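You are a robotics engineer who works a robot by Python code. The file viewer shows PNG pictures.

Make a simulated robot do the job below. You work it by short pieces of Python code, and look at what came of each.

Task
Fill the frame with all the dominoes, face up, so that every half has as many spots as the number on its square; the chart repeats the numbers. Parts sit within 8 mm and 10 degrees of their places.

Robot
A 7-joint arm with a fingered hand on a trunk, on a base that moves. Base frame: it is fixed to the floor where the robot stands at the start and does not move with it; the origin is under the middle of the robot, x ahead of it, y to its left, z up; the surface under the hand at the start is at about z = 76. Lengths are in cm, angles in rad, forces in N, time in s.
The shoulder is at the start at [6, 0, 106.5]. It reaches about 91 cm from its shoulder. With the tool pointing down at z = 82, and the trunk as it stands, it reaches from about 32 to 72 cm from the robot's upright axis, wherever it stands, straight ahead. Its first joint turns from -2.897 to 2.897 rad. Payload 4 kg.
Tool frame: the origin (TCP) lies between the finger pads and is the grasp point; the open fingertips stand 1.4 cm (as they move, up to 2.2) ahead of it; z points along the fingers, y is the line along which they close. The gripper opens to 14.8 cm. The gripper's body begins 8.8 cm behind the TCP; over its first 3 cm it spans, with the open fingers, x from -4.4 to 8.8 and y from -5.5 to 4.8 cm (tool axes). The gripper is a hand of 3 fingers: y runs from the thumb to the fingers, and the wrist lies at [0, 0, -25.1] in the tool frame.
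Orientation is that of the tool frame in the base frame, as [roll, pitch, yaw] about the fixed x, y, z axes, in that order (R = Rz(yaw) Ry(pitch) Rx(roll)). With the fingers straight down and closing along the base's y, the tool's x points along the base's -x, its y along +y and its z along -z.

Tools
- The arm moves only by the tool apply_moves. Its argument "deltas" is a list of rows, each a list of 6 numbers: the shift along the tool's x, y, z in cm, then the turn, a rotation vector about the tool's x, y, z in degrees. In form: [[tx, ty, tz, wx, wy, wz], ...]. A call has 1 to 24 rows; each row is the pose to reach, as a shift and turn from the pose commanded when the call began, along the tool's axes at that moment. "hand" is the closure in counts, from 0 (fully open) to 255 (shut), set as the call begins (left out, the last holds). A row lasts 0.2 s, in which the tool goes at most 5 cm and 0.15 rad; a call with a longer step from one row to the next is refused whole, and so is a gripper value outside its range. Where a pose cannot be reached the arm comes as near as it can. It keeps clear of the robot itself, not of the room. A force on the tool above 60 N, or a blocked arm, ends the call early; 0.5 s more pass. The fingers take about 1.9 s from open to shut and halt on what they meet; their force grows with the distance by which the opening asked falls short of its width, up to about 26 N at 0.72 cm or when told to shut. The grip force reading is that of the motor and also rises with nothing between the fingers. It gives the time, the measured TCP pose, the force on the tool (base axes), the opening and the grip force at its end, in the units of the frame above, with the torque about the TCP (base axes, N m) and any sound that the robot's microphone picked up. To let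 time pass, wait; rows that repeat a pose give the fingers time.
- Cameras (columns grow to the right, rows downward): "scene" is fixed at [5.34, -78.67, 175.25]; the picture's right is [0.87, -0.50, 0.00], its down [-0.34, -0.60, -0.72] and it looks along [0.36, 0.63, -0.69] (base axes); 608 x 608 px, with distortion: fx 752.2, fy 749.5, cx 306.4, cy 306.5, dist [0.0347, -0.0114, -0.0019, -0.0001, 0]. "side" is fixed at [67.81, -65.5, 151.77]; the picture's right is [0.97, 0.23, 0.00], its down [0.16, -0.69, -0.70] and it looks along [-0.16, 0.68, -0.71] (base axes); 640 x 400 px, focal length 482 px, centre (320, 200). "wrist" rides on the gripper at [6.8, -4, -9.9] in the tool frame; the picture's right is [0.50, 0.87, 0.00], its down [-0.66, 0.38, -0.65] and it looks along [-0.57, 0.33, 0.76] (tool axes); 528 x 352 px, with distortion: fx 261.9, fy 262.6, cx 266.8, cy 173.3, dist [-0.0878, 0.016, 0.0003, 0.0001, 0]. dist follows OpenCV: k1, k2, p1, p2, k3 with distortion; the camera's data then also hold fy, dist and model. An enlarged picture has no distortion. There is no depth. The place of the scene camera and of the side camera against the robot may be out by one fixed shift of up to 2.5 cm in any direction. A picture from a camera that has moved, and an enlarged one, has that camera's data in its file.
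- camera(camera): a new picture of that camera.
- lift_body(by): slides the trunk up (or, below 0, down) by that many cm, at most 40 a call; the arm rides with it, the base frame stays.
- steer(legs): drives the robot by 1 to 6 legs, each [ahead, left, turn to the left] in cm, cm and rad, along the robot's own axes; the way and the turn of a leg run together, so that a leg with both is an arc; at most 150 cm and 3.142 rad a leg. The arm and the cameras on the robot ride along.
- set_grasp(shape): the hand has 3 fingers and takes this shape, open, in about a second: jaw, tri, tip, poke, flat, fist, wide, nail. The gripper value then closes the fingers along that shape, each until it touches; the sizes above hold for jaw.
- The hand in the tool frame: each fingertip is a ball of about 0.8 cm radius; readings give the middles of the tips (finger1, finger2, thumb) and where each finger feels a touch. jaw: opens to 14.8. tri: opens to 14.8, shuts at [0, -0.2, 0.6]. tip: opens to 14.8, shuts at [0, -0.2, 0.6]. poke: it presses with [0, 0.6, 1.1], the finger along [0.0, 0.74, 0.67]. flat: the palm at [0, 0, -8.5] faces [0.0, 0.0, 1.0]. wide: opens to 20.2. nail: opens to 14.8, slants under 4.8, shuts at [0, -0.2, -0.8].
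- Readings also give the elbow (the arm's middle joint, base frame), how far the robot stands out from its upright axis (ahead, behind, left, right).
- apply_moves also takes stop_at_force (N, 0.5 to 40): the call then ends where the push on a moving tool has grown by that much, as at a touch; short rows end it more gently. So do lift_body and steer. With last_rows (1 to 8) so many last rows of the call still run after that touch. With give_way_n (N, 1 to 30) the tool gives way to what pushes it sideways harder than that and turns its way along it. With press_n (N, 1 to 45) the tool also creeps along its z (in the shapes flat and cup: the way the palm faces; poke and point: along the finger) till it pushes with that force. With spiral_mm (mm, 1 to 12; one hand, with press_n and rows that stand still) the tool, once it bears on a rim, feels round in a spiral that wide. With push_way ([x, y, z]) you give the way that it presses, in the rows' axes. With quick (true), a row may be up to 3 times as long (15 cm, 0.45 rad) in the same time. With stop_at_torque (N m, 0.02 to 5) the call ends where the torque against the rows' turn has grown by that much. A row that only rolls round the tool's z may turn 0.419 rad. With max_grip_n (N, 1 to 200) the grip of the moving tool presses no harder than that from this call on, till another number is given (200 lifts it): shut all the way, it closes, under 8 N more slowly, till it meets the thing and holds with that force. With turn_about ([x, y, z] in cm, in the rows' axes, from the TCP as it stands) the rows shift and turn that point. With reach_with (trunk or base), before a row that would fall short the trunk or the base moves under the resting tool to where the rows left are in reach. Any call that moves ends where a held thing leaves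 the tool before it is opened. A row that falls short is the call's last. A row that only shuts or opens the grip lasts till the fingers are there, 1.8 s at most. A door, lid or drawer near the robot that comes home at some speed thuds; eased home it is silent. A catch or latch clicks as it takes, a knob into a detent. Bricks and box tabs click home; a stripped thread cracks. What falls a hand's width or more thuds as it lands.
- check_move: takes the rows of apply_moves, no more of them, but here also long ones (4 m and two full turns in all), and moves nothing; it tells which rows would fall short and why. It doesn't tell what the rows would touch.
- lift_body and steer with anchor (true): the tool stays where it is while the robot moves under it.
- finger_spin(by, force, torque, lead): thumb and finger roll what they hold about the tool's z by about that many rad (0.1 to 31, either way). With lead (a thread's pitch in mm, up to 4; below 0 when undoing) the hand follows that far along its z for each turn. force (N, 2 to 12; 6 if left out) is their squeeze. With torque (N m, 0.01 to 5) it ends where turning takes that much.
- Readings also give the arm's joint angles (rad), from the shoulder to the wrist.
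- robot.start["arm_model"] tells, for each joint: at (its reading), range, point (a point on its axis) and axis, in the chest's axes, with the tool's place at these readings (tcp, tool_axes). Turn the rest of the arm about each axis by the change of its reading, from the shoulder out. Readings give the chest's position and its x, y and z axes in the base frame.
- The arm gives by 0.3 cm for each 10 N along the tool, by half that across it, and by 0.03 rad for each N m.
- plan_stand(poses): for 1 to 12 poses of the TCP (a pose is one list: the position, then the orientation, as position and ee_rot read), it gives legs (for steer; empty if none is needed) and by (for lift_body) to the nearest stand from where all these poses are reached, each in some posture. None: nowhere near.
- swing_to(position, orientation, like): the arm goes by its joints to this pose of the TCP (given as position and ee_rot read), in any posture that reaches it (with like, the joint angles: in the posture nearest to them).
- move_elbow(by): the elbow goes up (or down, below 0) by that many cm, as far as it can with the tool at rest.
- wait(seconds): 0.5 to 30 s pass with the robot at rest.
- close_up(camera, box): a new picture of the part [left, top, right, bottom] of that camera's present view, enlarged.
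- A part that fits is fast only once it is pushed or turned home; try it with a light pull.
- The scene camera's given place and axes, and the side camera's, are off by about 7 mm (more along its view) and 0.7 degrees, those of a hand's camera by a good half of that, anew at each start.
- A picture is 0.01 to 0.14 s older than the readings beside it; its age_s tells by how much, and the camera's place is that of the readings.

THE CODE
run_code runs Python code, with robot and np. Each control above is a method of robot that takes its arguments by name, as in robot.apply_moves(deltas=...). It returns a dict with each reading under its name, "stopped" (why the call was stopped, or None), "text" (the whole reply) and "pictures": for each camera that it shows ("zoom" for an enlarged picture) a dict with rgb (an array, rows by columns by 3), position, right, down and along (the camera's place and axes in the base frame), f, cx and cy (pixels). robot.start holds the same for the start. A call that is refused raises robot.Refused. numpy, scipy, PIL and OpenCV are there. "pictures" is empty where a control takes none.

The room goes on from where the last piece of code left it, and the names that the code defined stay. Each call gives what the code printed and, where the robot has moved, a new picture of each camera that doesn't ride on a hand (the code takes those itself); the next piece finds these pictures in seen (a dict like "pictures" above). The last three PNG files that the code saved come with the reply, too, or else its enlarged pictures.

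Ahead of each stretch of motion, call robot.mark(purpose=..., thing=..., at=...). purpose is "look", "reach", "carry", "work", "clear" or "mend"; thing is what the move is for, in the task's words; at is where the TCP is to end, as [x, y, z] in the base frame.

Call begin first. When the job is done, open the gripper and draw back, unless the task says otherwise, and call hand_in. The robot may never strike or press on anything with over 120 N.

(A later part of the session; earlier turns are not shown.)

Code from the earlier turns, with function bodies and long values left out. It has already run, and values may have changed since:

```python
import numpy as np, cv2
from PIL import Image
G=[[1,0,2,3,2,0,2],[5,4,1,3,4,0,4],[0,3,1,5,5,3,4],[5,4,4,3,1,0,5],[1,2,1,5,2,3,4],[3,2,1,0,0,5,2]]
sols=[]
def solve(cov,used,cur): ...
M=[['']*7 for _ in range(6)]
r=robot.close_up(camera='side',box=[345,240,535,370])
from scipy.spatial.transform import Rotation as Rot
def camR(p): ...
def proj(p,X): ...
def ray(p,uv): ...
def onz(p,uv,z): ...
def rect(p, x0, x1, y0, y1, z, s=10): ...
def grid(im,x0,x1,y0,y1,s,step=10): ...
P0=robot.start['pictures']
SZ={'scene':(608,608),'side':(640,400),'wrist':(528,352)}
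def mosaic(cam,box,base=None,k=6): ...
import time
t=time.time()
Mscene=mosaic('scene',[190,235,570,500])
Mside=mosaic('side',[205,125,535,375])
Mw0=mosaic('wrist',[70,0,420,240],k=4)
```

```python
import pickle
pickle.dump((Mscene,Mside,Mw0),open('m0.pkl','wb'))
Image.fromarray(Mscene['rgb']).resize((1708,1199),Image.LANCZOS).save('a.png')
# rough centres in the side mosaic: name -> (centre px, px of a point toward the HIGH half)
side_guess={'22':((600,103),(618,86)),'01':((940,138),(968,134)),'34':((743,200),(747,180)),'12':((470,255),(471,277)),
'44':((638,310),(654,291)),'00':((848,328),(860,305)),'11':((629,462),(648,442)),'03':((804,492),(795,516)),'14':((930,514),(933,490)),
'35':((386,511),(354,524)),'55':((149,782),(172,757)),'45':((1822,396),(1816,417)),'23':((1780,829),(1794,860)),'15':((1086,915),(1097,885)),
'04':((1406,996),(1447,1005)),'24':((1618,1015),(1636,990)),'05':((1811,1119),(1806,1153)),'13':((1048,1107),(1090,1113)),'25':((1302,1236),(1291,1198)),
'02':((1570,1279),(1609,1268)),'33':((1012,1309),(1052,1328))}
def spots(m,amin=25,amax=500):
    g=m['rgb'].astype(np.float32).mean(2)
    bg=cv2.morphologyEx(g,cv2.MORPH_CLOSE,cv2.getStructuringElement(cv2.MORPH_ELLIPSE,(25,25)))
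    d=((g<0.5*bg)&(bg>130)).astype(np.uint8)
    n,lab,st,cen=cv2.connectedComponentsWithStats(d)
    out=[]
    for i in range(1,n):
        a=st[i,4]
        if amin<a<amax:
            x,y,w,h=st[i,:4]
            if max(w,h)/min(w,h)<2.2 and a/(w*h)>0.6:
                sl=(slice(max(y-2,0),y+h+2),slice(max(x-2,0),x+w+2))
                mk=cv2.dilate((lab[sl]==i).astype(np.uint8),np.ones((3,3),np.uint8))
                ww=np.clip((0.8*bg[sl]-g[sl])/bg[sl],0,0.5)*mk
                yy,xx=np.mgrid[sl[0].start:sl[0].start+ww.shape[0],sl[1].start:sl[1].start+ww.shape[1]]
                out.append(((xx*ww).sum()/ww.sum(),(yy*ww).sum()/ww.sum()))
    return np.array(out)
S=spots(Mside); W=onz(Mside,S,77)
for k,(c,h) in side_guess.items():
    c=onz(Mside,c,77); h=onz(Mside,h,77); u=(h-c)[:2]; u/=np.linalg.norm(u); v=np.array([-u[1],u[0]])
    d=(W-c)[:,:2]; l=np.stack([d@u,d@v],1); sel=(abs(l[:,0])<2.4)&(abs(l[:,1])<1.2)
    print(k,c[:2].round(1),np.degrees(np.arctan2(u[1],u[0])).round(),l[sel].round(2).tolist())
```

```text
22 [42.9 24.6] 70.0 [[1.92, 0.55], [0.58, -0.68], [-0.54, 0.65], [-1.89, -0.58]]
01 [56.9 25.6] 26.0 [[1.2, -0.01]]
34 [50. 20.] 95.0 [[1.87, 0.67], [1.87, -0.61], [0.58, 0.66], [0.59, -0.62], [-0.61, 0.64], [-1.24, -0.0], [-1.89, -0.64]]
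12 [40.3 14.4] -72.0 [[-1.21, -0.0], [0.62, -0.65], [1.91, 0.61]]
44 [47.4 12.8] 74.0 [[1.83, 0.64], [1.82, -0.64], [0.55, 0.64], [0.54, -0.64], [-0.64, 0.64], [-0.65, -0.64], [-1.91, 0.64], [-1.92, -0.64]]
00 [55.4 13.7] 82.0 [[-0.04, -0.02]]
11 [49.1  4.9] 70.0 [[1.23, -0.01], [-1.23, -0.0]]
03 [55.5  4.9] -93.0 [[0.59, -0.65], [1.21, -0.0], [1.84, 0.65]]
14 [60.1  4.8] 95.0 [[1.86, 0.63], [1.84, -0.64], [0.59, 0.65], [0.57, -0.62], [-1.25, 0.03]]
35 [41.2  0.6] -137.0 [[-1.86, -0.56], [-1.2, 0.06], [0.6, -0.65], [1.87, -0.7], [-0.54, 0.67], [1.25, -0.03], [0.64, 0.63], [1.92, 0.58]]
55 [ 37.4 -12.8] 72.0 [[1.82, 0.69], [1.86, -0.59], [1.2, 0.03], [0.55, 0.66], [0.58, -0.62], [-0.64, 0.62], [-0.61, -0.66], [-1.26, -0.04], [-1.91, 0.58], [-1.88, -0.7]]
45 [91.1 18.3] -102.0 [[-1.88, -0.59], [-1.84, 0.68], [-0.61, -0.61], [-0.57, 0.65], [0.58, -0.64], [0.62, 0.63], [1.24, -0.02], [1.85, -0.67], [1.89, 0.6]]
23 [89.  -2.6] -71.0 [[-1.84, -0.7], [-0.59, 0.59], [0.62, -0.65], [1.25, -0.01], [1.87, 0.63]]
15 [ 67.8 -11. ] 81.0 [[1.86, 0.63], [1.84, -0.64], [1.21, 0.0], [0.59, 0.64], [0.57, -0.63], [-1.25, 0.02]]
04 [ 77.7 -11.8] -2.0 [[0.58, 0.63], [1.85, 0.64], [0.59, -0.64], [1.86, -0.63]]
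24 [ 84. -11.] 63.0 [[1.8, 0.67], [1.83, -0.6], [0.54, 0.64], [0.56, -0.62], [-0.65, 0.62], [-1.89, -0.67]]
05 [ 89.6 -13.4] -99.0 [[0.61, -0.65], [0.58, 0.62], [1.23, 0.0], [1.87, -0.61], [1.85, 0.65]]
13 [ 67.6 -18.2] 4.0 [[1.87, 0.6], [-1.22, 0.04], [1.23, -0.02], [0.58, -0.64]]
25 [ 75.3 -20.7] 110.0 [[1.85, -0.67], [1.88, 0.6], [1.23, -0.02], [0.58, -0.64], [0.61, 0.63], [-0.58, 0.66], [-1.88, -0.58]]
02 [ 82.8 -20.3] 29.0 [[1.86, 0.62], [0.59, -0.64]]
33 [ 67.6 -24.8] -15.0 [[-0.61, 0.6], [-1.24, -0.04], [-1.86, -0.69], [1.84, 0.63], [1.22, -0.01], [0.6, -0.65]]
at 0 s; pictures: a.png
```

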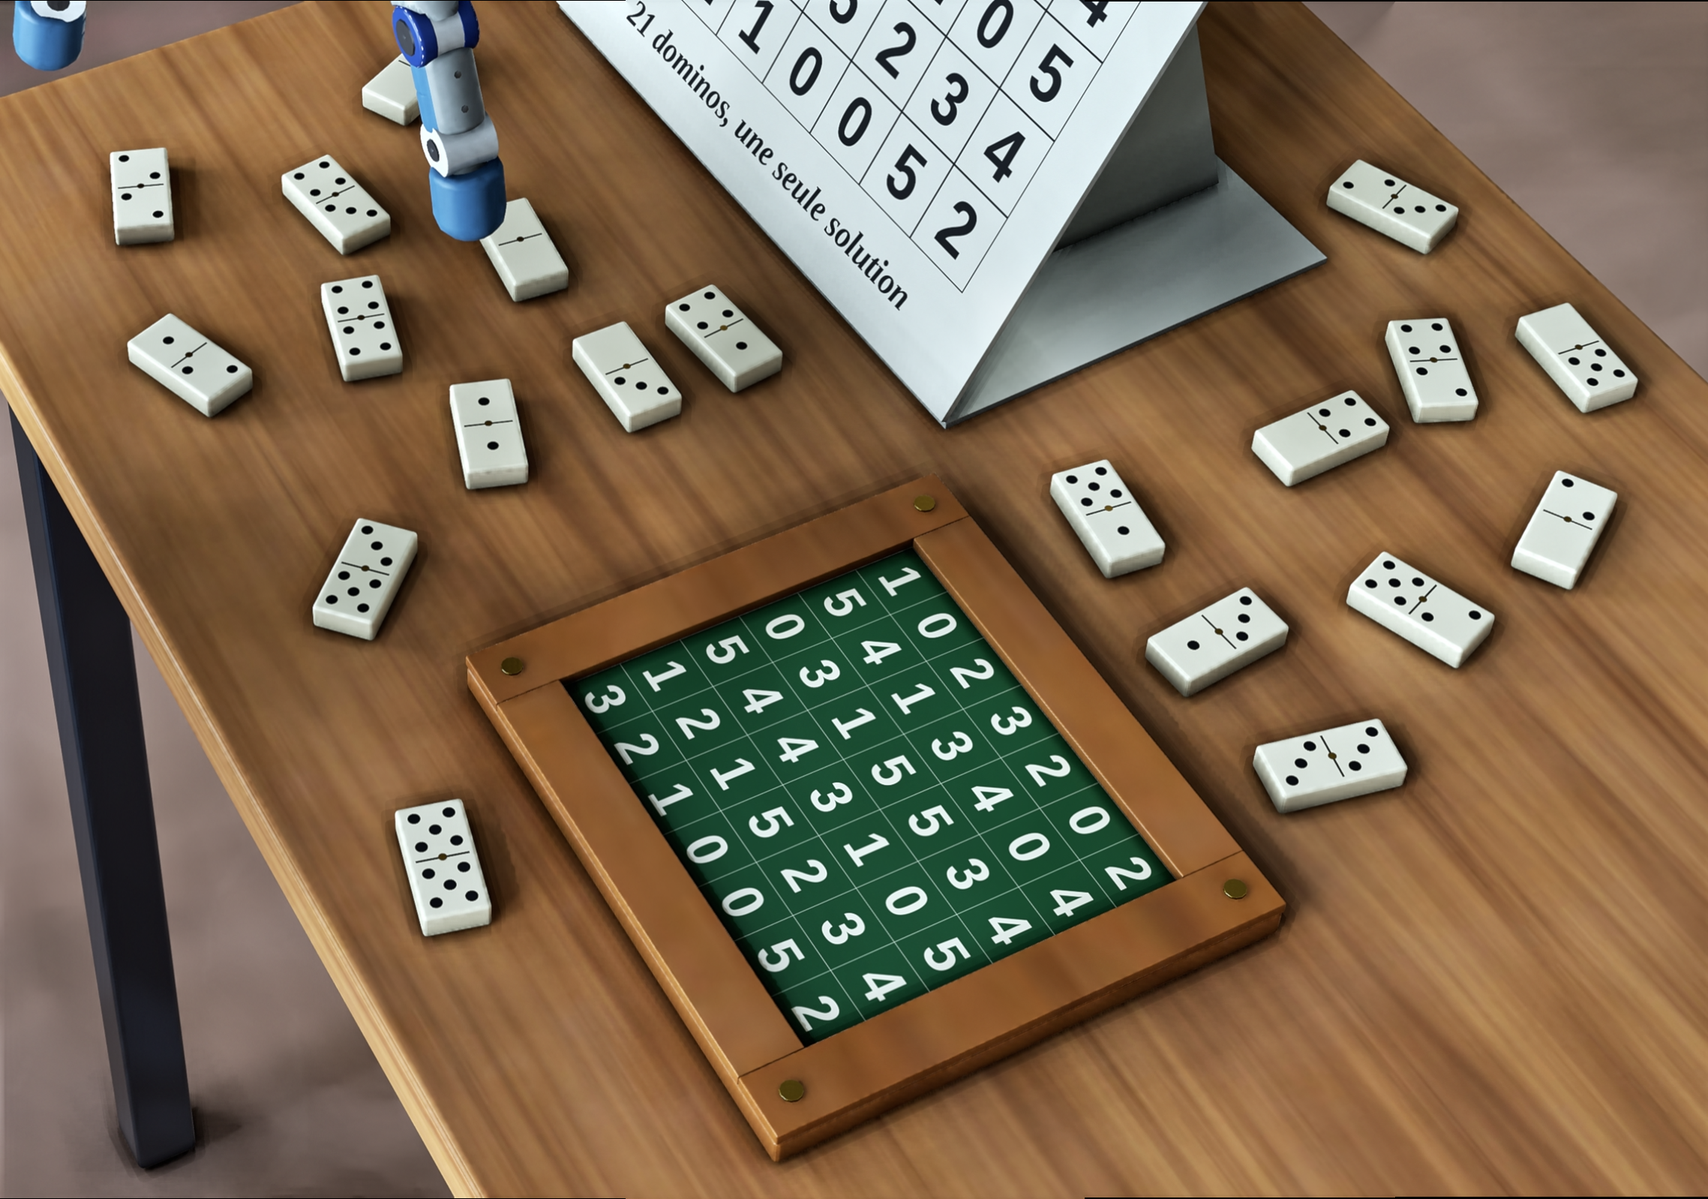

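```python
from scipy.optimize import least_squares
def half(n):
    return {0:[],1:[(0,0)],2:[(-1,-1),(1,1)],3:[(-1,-1),(0,0),(1,1)],4:[(-1,-1),(1,1),(-1,1),(1,-1)],5:[(-1,-1),(1,1),(-1,1),(1,-1),(0,0)]}[n]
def pat(k):
    lo,hi=int(k[0]),int(k[1])
    return np.array([(0,0,0)]+[(1,i,j) for i,j in half(hi)]+[(-1,i,j) for i,j in half(lo)],float)
def dom_local(k,a,b):
    p=pat(k); return np.stack([p[:,0]*a+p[:,1]*b,p[:,2]*b],1)
def R2(t): return np.array([[np.cos(t),-np.sin(t)],[np.sin(t),np.cos(t)]])
def dom_pts(k,pose,z,a=1.22,b=0.63):
    q=dom_local(k,a,b)@R2(pose[2]).T+pose[:2]
    return np.c_[q,np.full(len(q),z)]
D={}
for k,(c,h) in side_guess.items():
    c=onz(Mside,c,77); h=onz(Mside,h,77); D[k]=np.array([c[0],c[1],np.arctan2(h[1]-c[1],h[0]-c[0])])
names=list(D)
sg={'22':(140,185),'12':(189,354),'35':(365,568),'55':(442,856),'33':(1332,755),'05':(1579,347),'23':(1394,195),'14':(723,327),'15':(1108,508)}
wg={'22':(1372,602),'12':(1248,453),'35':(966,302),'01':(1188,797),'14':(830,684),'13':(326,599),'02':(228,788),'05':(333,901),'24':(401,860)}
sc=Mscene['rgb'].shape[1]/1708
def homog(g,s=1):
    return cv2.findHomography(np.array([D[k][:2] for k in g]),np.array([g[k] for k in g],float)*s)[0]
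Hs={'scene':homog(sg,sc),'w0':homog(wg),'side':homog({k:v[0] for k,v in side_guess.items()})}
views={'scene':Mscene,'side':Mside,'w0':Mw0}
SP={'scene':spots(Mscene),'side':S,'w0':spots(Mw0,12,500)}
obs=[]
for v in views:
    n=0
    for k in names:
        X=dom_pts(k,D[k],77); uv=cv2.perspectiveTransform(X[None,:,:2],Hs[v])[0]
        for i in range(1,len(uv)):
            d=np.linalg.norm(SP[v]-uv[i],axis=1); j=d.argmin()
            if d[j]<5: obs.append((v,k,i,SP[v][j])); n+=1
    print(v,n)
# 00 centre pins by hand
obs+=[('side','00',0,np.array([848.,329.])),('scene','00',0,np.array([520.,239.])*sc),('w0','00',0,np.array([1026.5,691.]))]
def corr(p,e,body=False):
    """camera with corrected pose: e = shift(3), rotvec(3); body: in the camera's own axes"""
    q=dict(p); R=camR(p)
    if body:
        q['position']=np.array(p['position'])+e[:3]@R; Rn=Rot.from_rotvec(e[3:]).as_matrix().T@R
    else:
        q['position']=np.array(p['position'])+e[:3]; Rn=R@Rot.from_rotvec(e[3:]).as_matrix().T
    q['right'],q['down'],q['along']=Rn
    return q
def unpack(x):
    return dict(scene=x[0:6],side=x[6:12],wrist=x[12:18],common=x[18:21],z=x[21],a=x[22],b=x[23],D={k:x[24+3*i:27+3*i] for i,k in enumerate(names)})
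def cams_of(u):
    c={}
    for v,p in views.items():
        if v in('scene','side'): e=u[v].copy(); e[:3]+=u['common']; c[v]=corr(p,e)
        else: c[v]=corr(p,u['wrist'],True)
    return c
def res(x,full=False):
    u=unpack(x); c=cams_of(u); r=[]
    pts={k:dom_pts(k,u['D'][k],u['z'],u['a'],u['b']) for k in names}
    for v in views:
        o=[q for q in obs if q[0]==v]
        r.append(((proj(c[v],np.array([pts[q[1]][q[2]] for q in o]))-np.array([q[3] for q in o]))/0.6).ravel())
    if full: return r
    for n,s in(('scene',1),('side',1),('wrist',0.55)):
        r.append(u[n][:3]/(0.5*s)); r.append(u[n][3:]/(np.radians(0.5)*s))
    r.append(u['common']/1.3); r.append([(u['D']['00'][2]-D['00'][2])/0.1])
    return np.concatenate(r)
x0=np.r_[np.zeros(21),77,1.22,0.63,np.concatenate([D[k] for k in names])]
sol=least_squares(res,x0,loss='soft_l1',x_scale='jac'); U=unpack(sol.x)
print([np.sqrt((r**2).mean())*0.6 for r in res(sol.x,True)])
for k in('scene','side','wrist'): print(k,U[k][:3].round(2),np.degrees(U[k][3:]).round(2))
print(U['common'],U['z'],U['a'],U['b'])
cov=np.linalg.inv(sol.jac.T@sol.jac); print(np.sqrt(np.diag(cov))[18:30].round(3))
for k in names: print(k,U['D'][k][:2].round(2),np.degrees(U['D'][k][2]).round(1))
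```

```text
code5:24: RuntimeWarning: invalid value encountered in divide
  ww=np.clip((0.8*bg[sl]-g[sl])/bg[sl],0,0.5)*mk
scene 95
side 105
w0 0
[np.float64(0.048706267215979454), np.float64(0.05179379161506773), np.float64(0.0065269446611022075)]
scene [-0.18  0.42 -0.91] [-0.5   0.36  0.37]
side [ 0.16 -0.83  0.55] [-0.17 -0.4   0.14]
wrist [ 0.03  0.03 -0.  ] [-0.03  0.02  0.01]
[-0.13219945 -0.86129308 -0.50494477] 76.6553749905797 1.2320473846830355 0.6367107140455107
code6:70: RuntimeWarning: invalid value encountered in sqrt
  cov=np.linalg.inv(sol.jac.T@sol.jac); print(np.sqrt(np.diag(cov))[18:30].round(3))
[7.09000000e-01 7.28000000e-01 1.22000000e-01 3.01000000e-01
 1.40000000e-02 7.00000000e-03            nan 5.06000000e-01
 8.00000000e-03 6.43876363e+11 3.40375300e+12 2.81167449e+12]
22 [43.27 22.61] 68.0
01 [57.08 24.44] -10.7
34 [50.27 18.05] 95.7
12 [40.69 12.35] -72.3
44 [47.77 10.84] 74.1
00 [55.77 11.73] 81.6
11 [49.42  3.01] 69.5
03 [55.84  3.05] -92.2
14 [60.43  3.01] 94.2
35 [41.61 -1.41] -138.5
55 [ 37.76 -14.77] 74.0
45 [91.57 16.73] -103.3
23 [89.5  -4.22] -69.7
15 [ 68.18 -12.8 ] 81.1
04 [ 78.17 -13.48] -1.1
24 [ 84.5  -12.68] 64.5
05 [ 90.12 -15.01] -97.1
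13 [ 68.05 -19.9 ] 2.8
25 [ 75.76 -22.41] 108.5
02 [ 83.3  -21.99] 29.3
33 [ 68.   -26.63] -13.9
at 0 s; pictures: none, as the robot has not moved
```

```python
import warnings; warnings.filterwarnings('ignore')
_spots=spots
def spots2(m,amin=25,amax=500):
    s=_spots(m,amin,amax)
    return s[np.isfinite(s).all(1)] if len(s) else np.zeros((0,2))
SP['w0']=spots2(Mw0,12,500)
obs=[o for o in obs if o[0]!='w0']
v='w0'; n=0
for k in names:
    X=dom_pts(k,D[k],77); uv=cv2.perspectiveTransform(X[None,:,:2],Hs[v])[0]
    for i in range(1,len(uv)):
        d=np.linalg.norm(SP[v]-uv[i],axis=1); j=d.argmin()
        if d[j]<4: obs.append((v,k,i,SP[v][j])); n+=1
print(n)
obs+=[('w0','00',0,np.array([1026.5,691.])),('w0','01',0,np.array([1188.,797.])),('side','01',0,np.array([940.,138.]))]
sol=least_squares(res,x0,loss='soft_l1',x_scale='jac'); U=unpack(sol.x)
print([np.sqrt((r**2).mean())*0.6 for r in res(sol.x,True)])
for k in('scene','side','wrist'): print(k,U[k][:3].round(2),np.degrees(U[k][3:]).round(2))
print(U['common'],U['z'],U['a'],U['b'])
cov=np.linalg.pinv(sol.jac.T@sol.jac); print(np.sqrt(np.diag(cov))[18:30].round(3))
for k in names: print(k,U['D'][k][:2].round(2),np.degrees(U['D'][k][2]).round(1))
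C=cams_of(U)
for v,f in zip(C,'abc'):
    Image.fromarray(grid(rect(C[v],40,66,-34,-6,U['z']-0.7,35),40,66,-34,-6,35,5)).save(f+'.png')
```

```text
76
[np.float64(0.05541272218102464), np.float64(0.06286723226808683), np.float64(0.06634440069420285)]
scene [-0.21  0.46 -1.01] [-0.49  0.35  0.22]
side [ 0.18 -0.95  0.47] [-0.17 -0.41 -0.01]
wrist [ 0.02  0.04 -0.01] [ 0.07 -0.12 -0.36]
[-0.17423456 -0.84501753 -0.84799807] 76.18282351211224 1.2329608363050812 0.6371431417290369
[0.525 0.925 0.787 0.552 0.014 0.007 0.343 0.487 0.006 0.425 0.509 0.029]
22 [43.5  22.64] 67.9
01 [57.44 23.69] 25.4
34 [50.49 18.06] 95.5
12 [40.89 12.37] -72.5
44 [47.98 10.85] 73.9
00 [55.98 11.73] 81.6
11 [49.6   3.01] 69.4
03 [56.03  3.04] -92.4
14 [60.62  2.99] 94.0
35 [41.78 -1.39] -138.7
55 [ 37.89 -14.75] 73.9
45 [91.83 16.64] -103.5
23 [89.7  -4.32] -69.9
15 [ 68.34 -12.86] 81.0
04 [ 78.33 -13.56] -1.3
24 [ 84.67 -12.78] 64.4
05 [ 90.29 -15.12] -97.2
13 [ 68.18 -19.97] 2.7
25 [ 75.89 -22.5 ] 108.4
02 [ 83.44 -22.09] 29.2
33 [ 68.11 -26.7 ] -14.0
at 0 s; pictures: a.png, b.png, c.png
```

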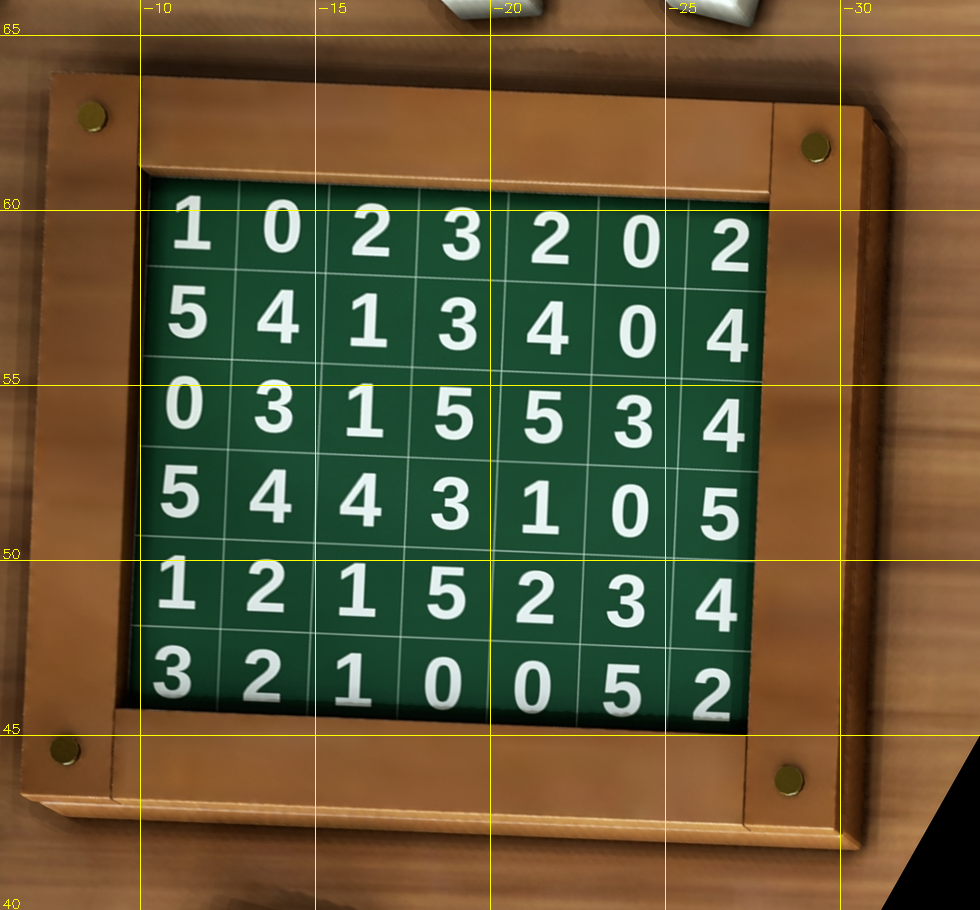

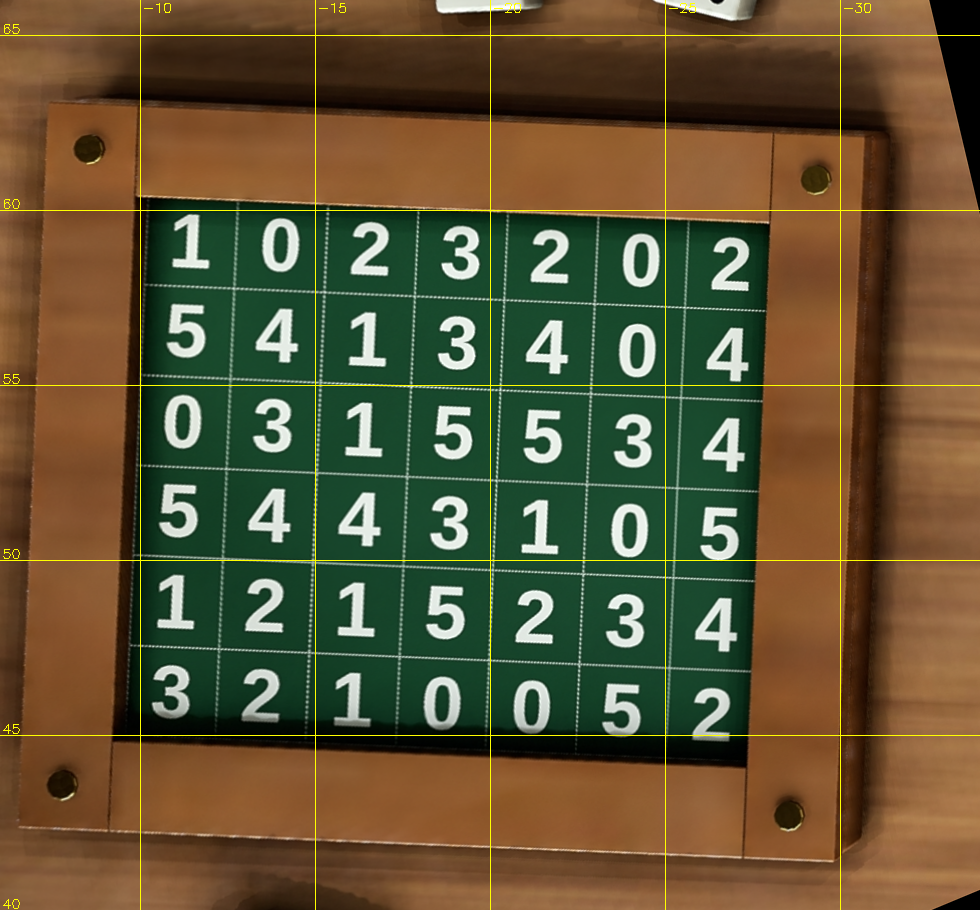

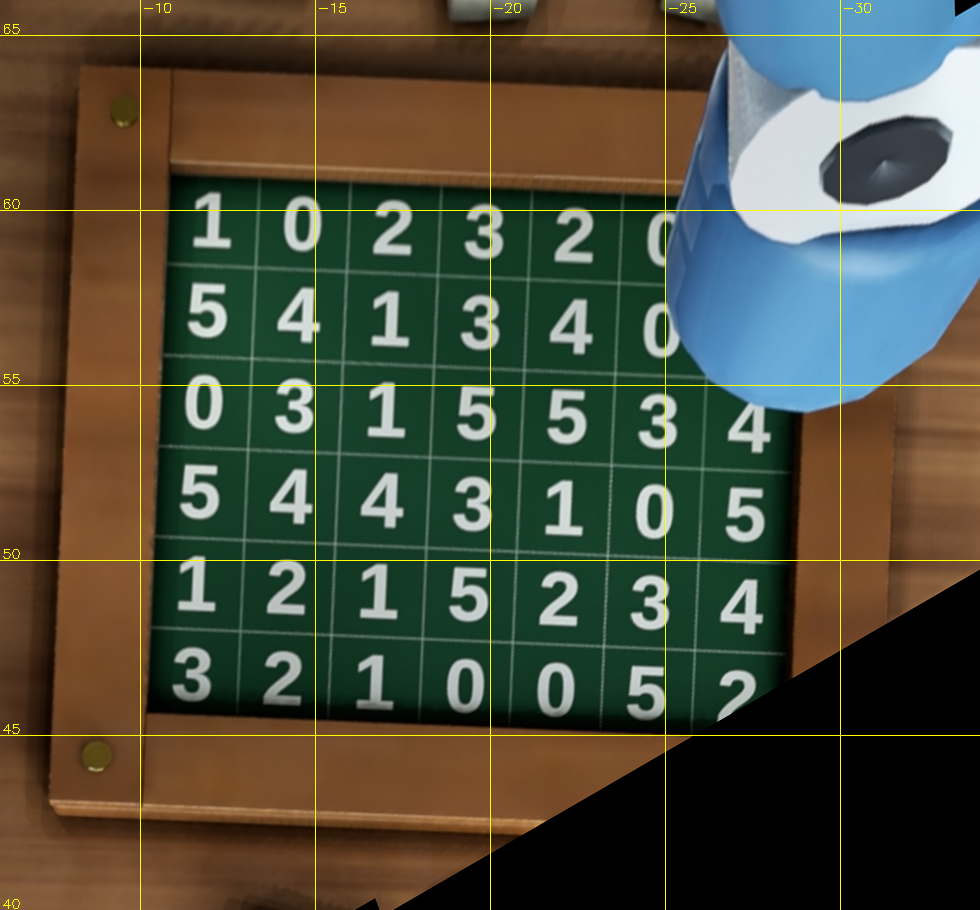

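```python
def tri(cs,uvs):
    A=np.zeros((3,3));b=np.zeros(3)
    for c,uv in zip(cs,uvs):
        d=ray(c,np.array(uv,float)); d/=np.linalg.norm(d); Pm=np.eye(3)-np.outer(d,d); A+=Pm; b+=Pm@c['position']
    X=np.linalg.solve(A,b); return X,[np.linalg.norm(proj(c,X)-uv).round(1) for c,uv in zip(cs,uvs)]
def from_rect(v,u_,v_): return proj(C[v],np.array([66-v_/35,-6-u_/35,U['z']-0.7]))
V3=['scene','side','w0']
for nm,pp in {'grid(3,3)':[(408,461),(407,480),(430,461)],'stud00':[(92,116),(89,148),(124,110)],'stud50':[(65,750),(62,785),(97,756)],'rim00':[(140,166),(137,197),(171,160)],'rim50':[(115,708),(113,741),(147,713)]}.items():
    print(nm,tri([C[v] for v in V3],[from_rect(v,*p) for v,p in zip(V3,pp)]))
for nm,pp in {'rim06':[(770,192),(770,222)],'rim56':[(747,735),(746,767)]}.items():
    print(nm,tri([C[v] for v in V3[:2]],[from_rect(v,*p) for v,p in zip(V3,pp)]))
# chart
e=lambda v,p: corr(p,np.r_[U[v][:3]+U['common'],U[v][3:]])
cs=[e('scene',P0['scene']),e('side',P0['side'])]
for nm,pp in {'topR':[(491.5,181),(491,156)],'topL':[(385.5,97.5),(488.5,59)],'botR':[(401,328),(378,246)],'botL':[(314,235),(395,150)],'baseR':[(485,292),(478,265.5)]}.items():
    print(nm,tri(cs,pp))
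def drect(c,pose,z,s=100,L=4,Wd=3):
    vv,uu=np.mgrid[0:int(2*Wd*s)+1,0:int(2*L*s)+1]
    q=np.stack([uu/s-L,Wd-vv/s],-1)@R2(pose[2]).T+pose[:2]
    m=proj(c,np.concatenate([q,np.full(q.shape[:2]+(1,),z)],-1)).astype(np.float32)
    return cv2.remap(c['rgb'],m[...,0],m[...,1],cv2.INTER_CUBIC)
ims=[drect(C[v],U['D'][k],U['z']) for v,k in(('side','13'),('side','15'),('scene','33'),('w0','35'))]
for im in ims:
    for t in np.arange(-3,3.1,0.5): cv2.line(im,(int(400+t*100),0),(int(400+t*100),15),(255,0,0),1); cv2.line(im,(0,int(300+t*100)),(15,int(300+t*100)),(255,0,0),1)
    cv2.rectangle(im,(400-245,300-122),(400+245,300+122),(255,0,0),1)
Image.fromarray(np.vstack([np.hstack(ims[:2]),np.hstack(ims[2:])])).save('a.png')
```

```text
grid(3,3) (array([ 52.44473242, -18.153486  ,  76.27643416]), [np.float64(0.1), np.float64(0.2), np.float64(0.0)])
stud00 (array([61.88268511, -9.59938706, 76.84277846]), [np.float64(0.2), np.float64(0.1), np.float64(0.1)])
stud50 (array([44.01122805, -8.85318432, 76.85745695]), [np.float64(0.2), np.float64(0.1), np.float64(0.1)])
rim00 (array([ 60.51053021, -10.90839636,  76.79751146]), [np.float64(0.6), np.float64(0.3), np.float64(0.5)])
rim50 (array([ 45.22123074, -10.22961685,  76.7954897 ]), [np.float64(0.3), np.float64(0.1), np.float64(0.1)])
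rim06 (array([ 59.79232574, -28.66503388,  76.76004779]), [np.float64(0.1), np.float64(0.2)])
rim56 (array([ 44.48392134, -28.00202342,  76.75606349]), [np.float64(0.5), np.float64(0.6)])
topR (array([ 81.03908564,  -5.27327081, 102.32953336]), [np.float64(0.8), np.float64(0.8)])
topL (array([ 81.02701805,  25.51321664, 102.30615856]), [np.float64(0.1), np.float64(0.1)])
botR (array([65.76757538, -5.73082896, 76.10169479]), [np.float64(0.7), np.float64(0.6)])
botL (array([65.43818619, 24.9683619 , 76.01131103]), [np.float64(0.4), np.float64(0.3)])
baseR (array([85.45672304, -5.2403292 , 75.30518949]), [np.float64(0.1), np.float64(0.1)])
at 0 s; pictures: a.png
```

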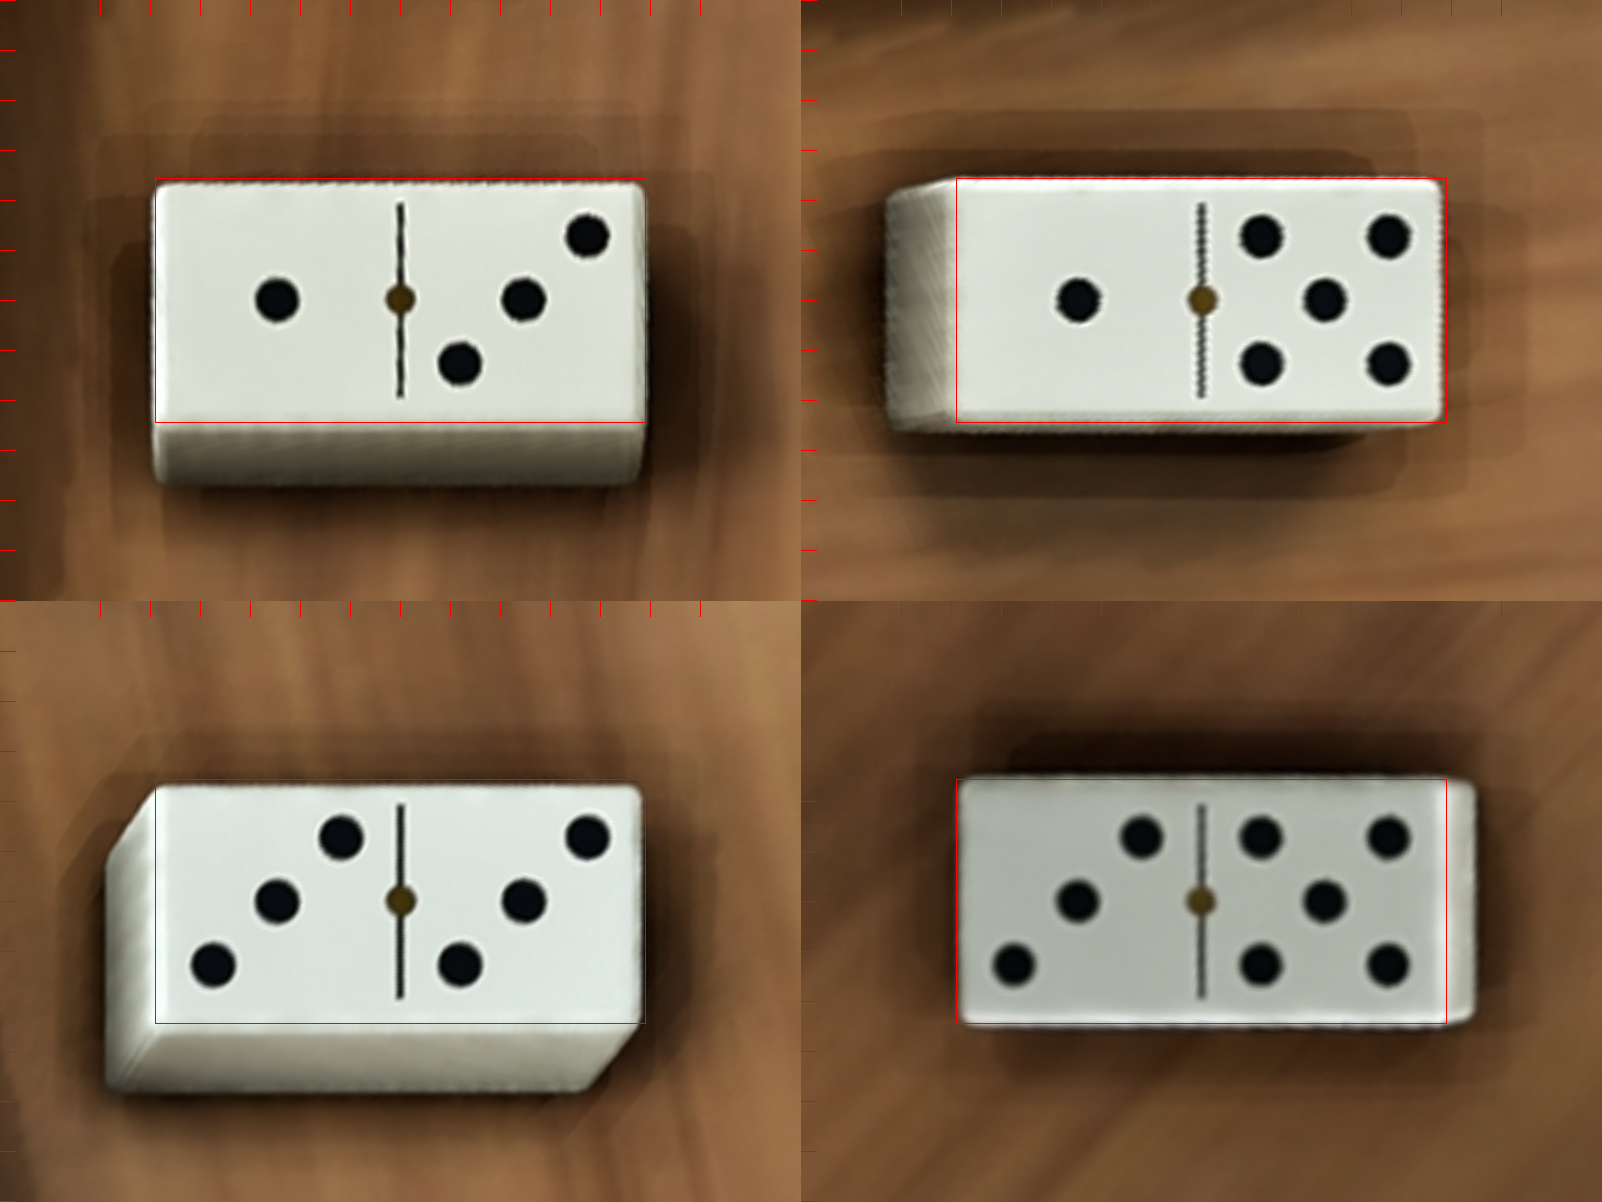

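```python
ims=[]
for c in cs:
    ims.append(grid(rect(c,-80,260,-100,240,0,3),-80,260,-100,240,3,20))
Image.fromarray(ims[0]).save('a.png'); Image.fromarray(ims[1]).save('b.png')
cw=corr(P0['wrist'],U['wrist'],True)
Image.fromarray(grid(rect(cw,-20,320,-170,170,0,3),-20,320,-170,170,3,20)).save('c.png')
zt=U['z']-1.1
print('table corners',onz(cs[1],np.array([[284,118.5],[527,159],[130,399],[534,399.]]),zt).round(1), onz(cs[0],np.array([[162,264],[350,607],[607,385.]]),zt).round(1))
def pose6(x,y,z,yaw): return [x,y,z,np.pi,0,yaw]
for k in names:
    p=U['D'][k]
    r=robot.plan_stand(poses=[pose6(p[0],p[1],77,p[2])])
    print(k,p[:2].round(1),r['text'][:200].replace('\n',' | '))
```

```text
table corners [[ 35.3  32.2  75.1]
 [ 96.9  30.4  75.1]
 [ 32.3 -44.3  75.1]
 [ 94.3 -29.7  75.1]] [[ 35.3  32.8  75.1]
 [ 31.2 -44.2  75.1]
 [ 88.7 -33.1  75.1]]
22 [43.5 22.6] legs: [] | by: 0.0
01 [57.4 23.7] legs: [[7.5, 0.0, 0.0]] | by: 0.0
34 [50.5 18.1] legs: [] | by: 0.0
12 [40.9 12.4] legs: [] | by: 0.0
44 [48.  10.8] legs: [] | by: 0.0
00 [56.  11.7] legs: [] | by: 0.0
11 [49.6  3. ] legs: [] | by: 0.0
03 [56.  3.] legs: [] | by: 0.0
14 [60.6  3. ] legs: [[7.5, 0.0, 0.0]] | by: 0.0
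35 [41.8 -1.4] legs: [] | by: 0.0
55 [ 37.9 -14.8] legs: [] | by: 0.0
45 [91.8 16.6] legs: [[37.5, -7.5, 0.0]] | by: 0.0
23 [89.7 -4.3] legs: [[37.5, -7.5, 0.0]] | by: 0.0
15 [ 68.3 -12.9] legs: [[15.0, 0.0, 0.0]] | by: 0.0
04 [ 78.3 -13.6] legs: [[22.5, 0.0, 0.0]] | by: 0.0
24 [ 84.7 -12.8] legs: [[30.0, -7.5, 0.0]] | by: 0.0
05 [ 90.3 -15.1] legs: [[37.5, -7.5, 0.0]] | by: 0.0
13 [ 68.2 -20. ] legs: [[15.0, 0.0, 0.0]] | by: 0.0
25 [ 75.9 -22.5] legs: [[22.5, 0.0, 0.0]] | by: 0.0
02 [ 83.4 -22.1] legs: [[30.0, -7.5, 0.0]] | by: 0.0
33 [ 68.1 -26.7] legs: [[15.0, -7.5, 0.0]] | by: 0.0
at 0 s; pictures: scene, side, a.png, b.png, c.png
```

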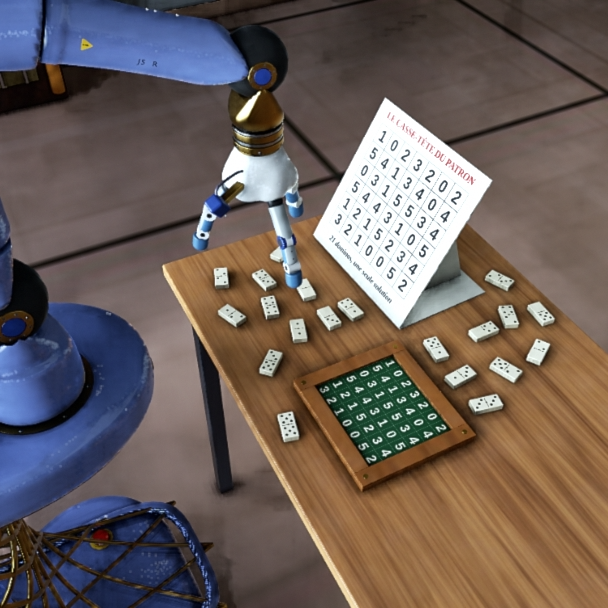

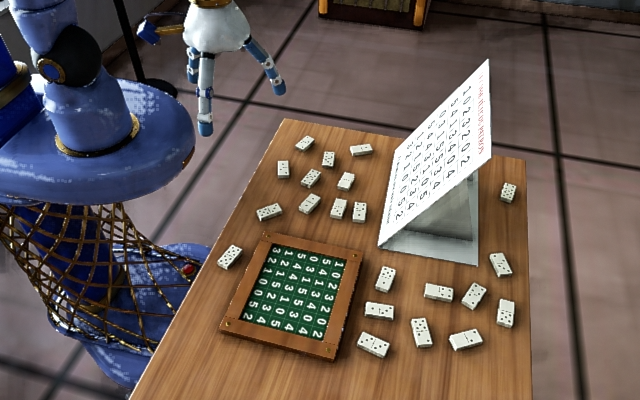

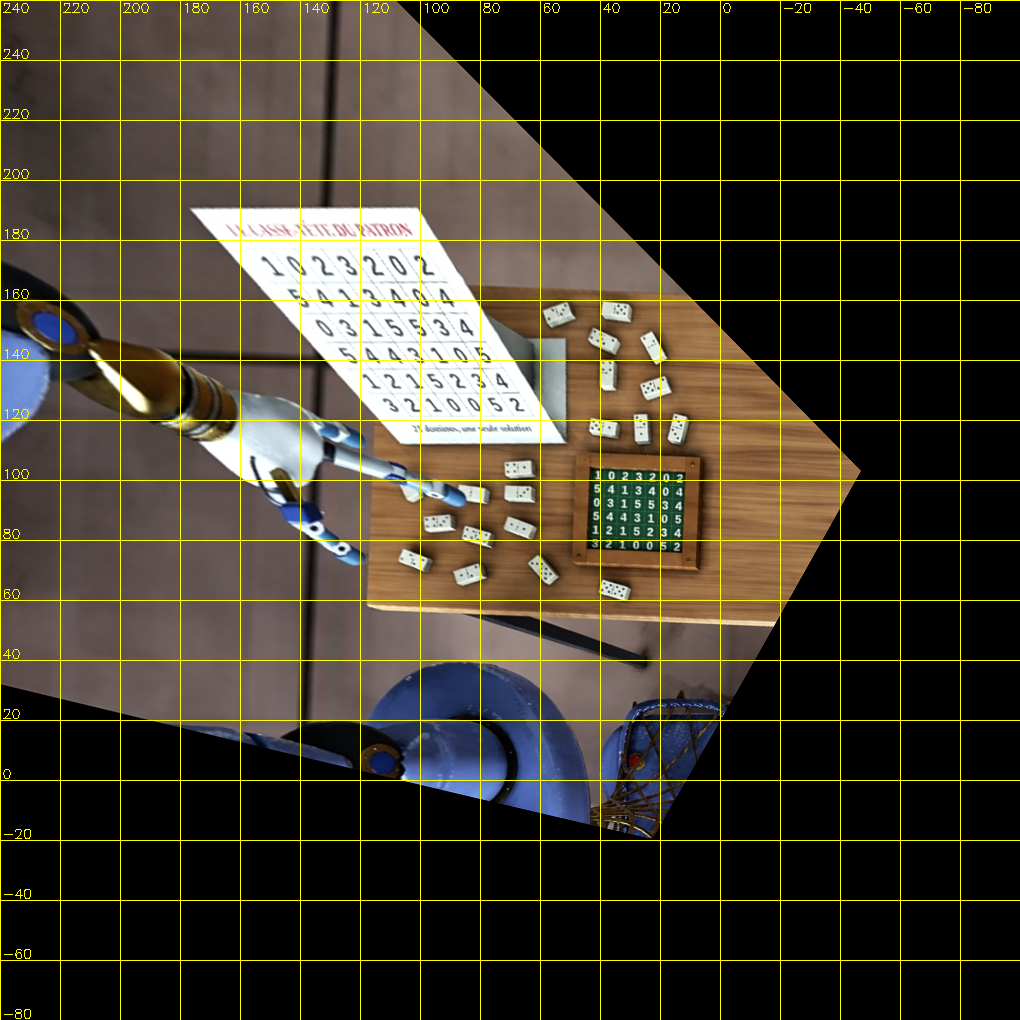

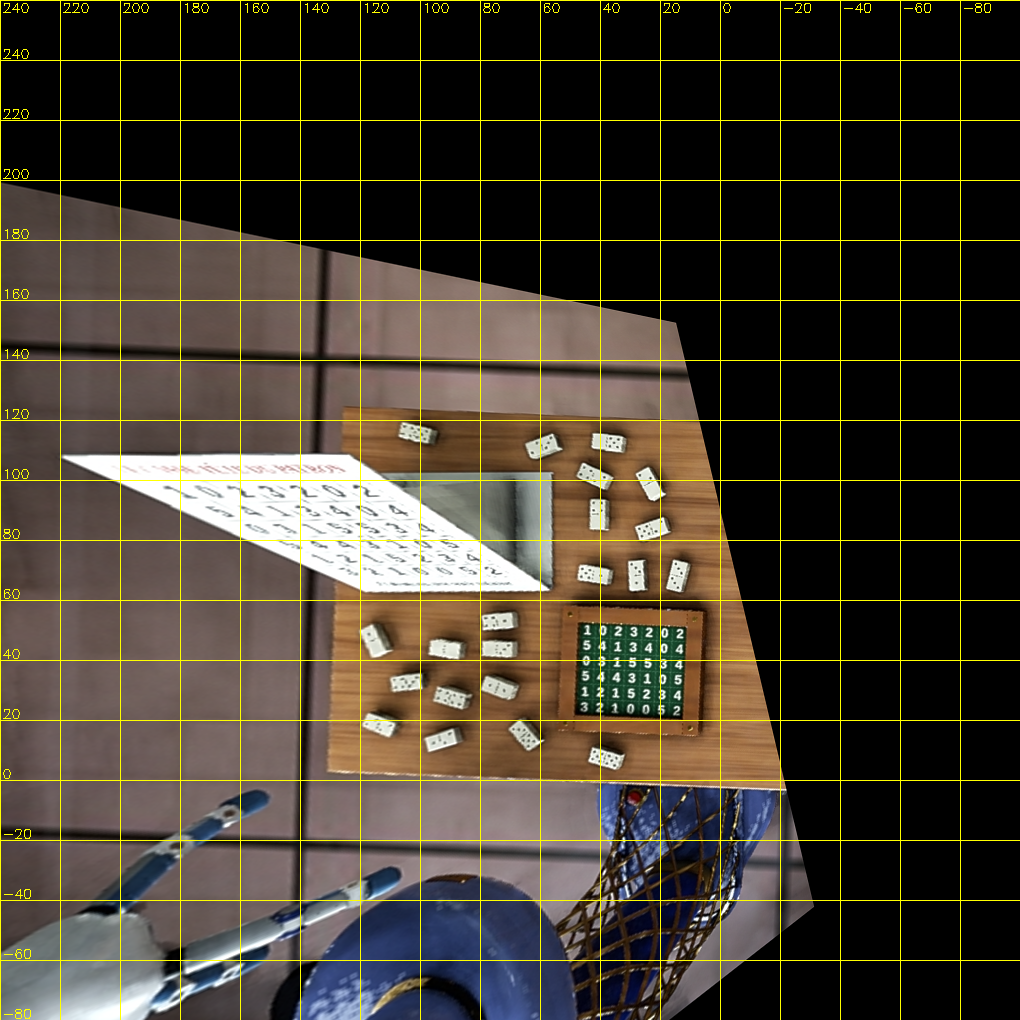

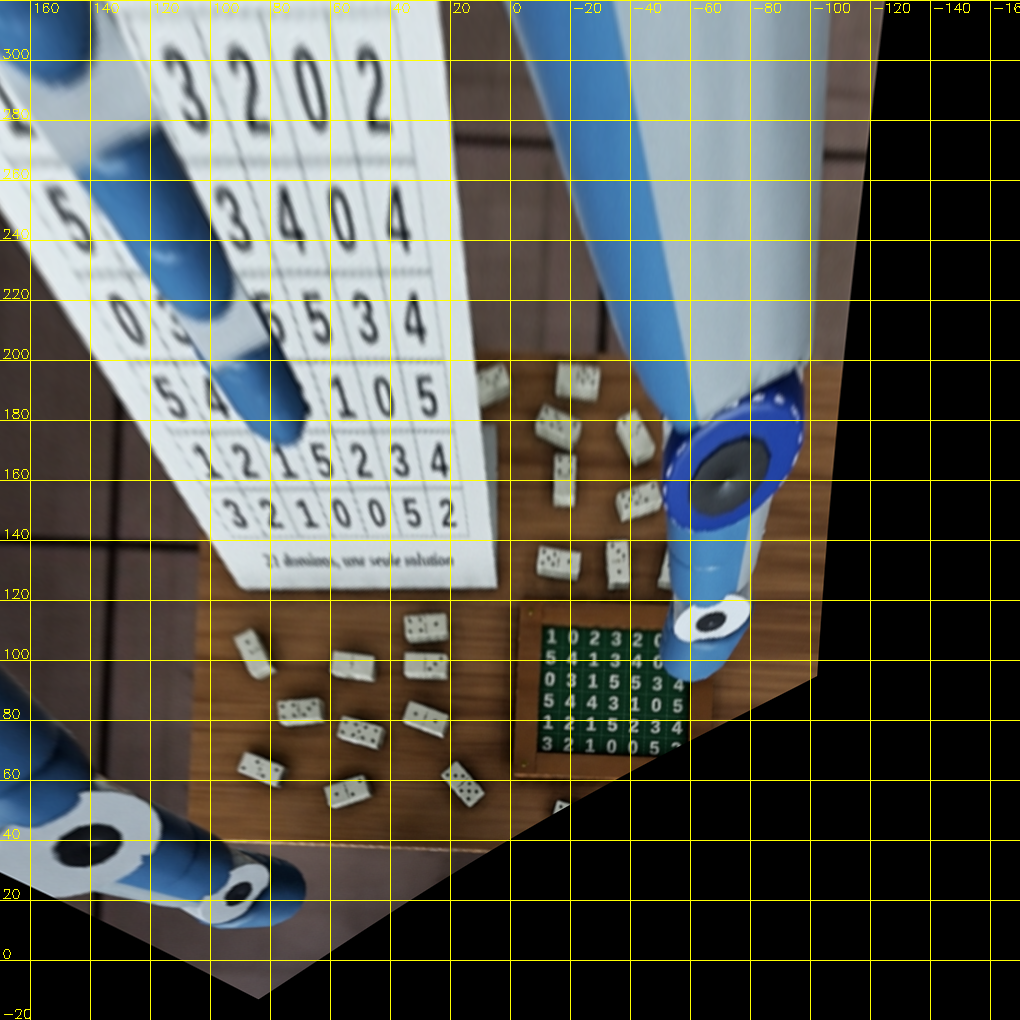

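```python
ims=[]
for v,box,c in(('side',[0,100,260,400],cs[1]),('scene',[0,280,300,608],cs[0])):
    z=robot.close_up(camera=v,box=box)['pictures']['zoom']; z=corr(z,np.r_[U[v][:3]+U['common'],U[v][3:]])
    im=cv2.resize(z['rgb'],None,fx=2,fy=2,interpolation=cv2.INTER_CUBIC); im=(255*(im/255.)**0.7).astype(np.uint8)
    t=np.linspace(0,2*np.pi,200)
    for (r_,zz,col) in((10,75,(255,0,0)),(15,75,(255,255,0)),(20,88,(0,255,0)),(20,82,(0,255,255))):
        uv=proj(z,np.c_[r_*np.cos(t),r_*np.sin(t),np.full(200,zz)])*2
        cv2.polylines(im,[uv.astype(np.int32)],True,col,1)
    Image.fromarray(im).save(v+'_b.png')
def Rtool(yaw):  # fingers down, tool x pointing at angle yaw in the base frame
    return Rot.from_euler('xyz',[np.pi,0,yaw]).as_matrix()
p0=np.array(robot.start['position']); R0=Rot.from_euler('xyz',robot.start['ee_rot']).as_matrix()
def row(p,R,p0,R0):
    return list(R0.T@(np.array(p)-p0))+list(np.degrees(Rot.from_matrix(R0.T@R).as_rotvec()))
for x in(26,28,30,32,68,70,71,72,73,74):
    r=robot.check_move(deltas=[row([x,0,77],Rtool(np.pi),p0,R0)])
    print(x,r['text'][:300].replace('\n',' | '))
```

```text
26 would fall short: row 1 (row 1: joint 4 at its end (1 is at the shoulder); short by 12.5 cm and 0.0 rad; the last pose is in reach with the trunk moved by -25.0 cm; with reach_with the robot looks for a place from which the rows are in reach) | fingertips at the last pose, as now bent (base frame): [[
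28 would fall short: row 1 (row 1: joint 4 at its end (1 is at the shoulder); short by 9.8 cm and 0.0 rad; the last pose is in reach with the trunk moved by -20.0 cm; with reach_with the robot looks for a place from which the rows are in reach) | fingertips at the last pose, as now bent (base frame): [[2
30 would fall short: row 1 (row 1: joint 4 at its end (1 is at the shoulder); short by 6.0 cm and 0.0 rad; the last pose is in reach with the trunk moved by 5.0 cm; with reach_with the robot looks for a place from which the rows are in reach) | fingertips at the last pose, as now bent (base frame): [[23.
32 every row is in reach | fingertips at the last pose, as now bent (base frame): [[25.0, 4.2, 76.4], [39.2, 4.2, 76.4], [32.1, -8.1, 76.4]]
68 every row is in reach | fingertips at the last pose, as now bent (base frame): [[61.0, 4.1, 76.4], [75.2, 4.1, 76.4], [68.1, -8.2, 76.4]]
70 every row is in reach | fingertips at the last pose, as now bent (base frame): [[63.0, 4.1, 76.4], [77.2, 4.1, 76.4], [70.1, -8.2, 76.4]]
71 every row is in reach | fingertips at the last pose, as now bent (base frame): [[64.0, 4.1, 76.4], [78.2, 4.1, 76.4], [71.1, -8.2, 76.4]]
72 every row is in reach | fingertips at the last pose, as now bent (base frame): [[65.0, 4.1, 76.4], [79.2, 4.1, 76.4], [72.1, -8.2, 76.4]]
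73 would fall short: row 1 (row 1: the arm is stretched; short by 1.1 cm and 0.0 rad; no clear posture reaches the last pose from here; it does with the base 10.0 cm ahead and 0.0 to the left; it does with the tool turned by [0.0, -0.262, 0.0] rad about the base axes; with reach_with the robot looks fo
74 would fall short: row 1 (row 1: the arm is stretched; short by 2.3 cm and 0.0 rad; no clear posture reaches the last pose from here; it does with the base 10.0 cm ahead and 0.0 to the left; it does with the tool turned by [0.367, -0.367, 0.0] rad about the base axes; with reach_with the robot looks
at 0 s; pictures: scene, side, side_b.png, scene_b.png
```

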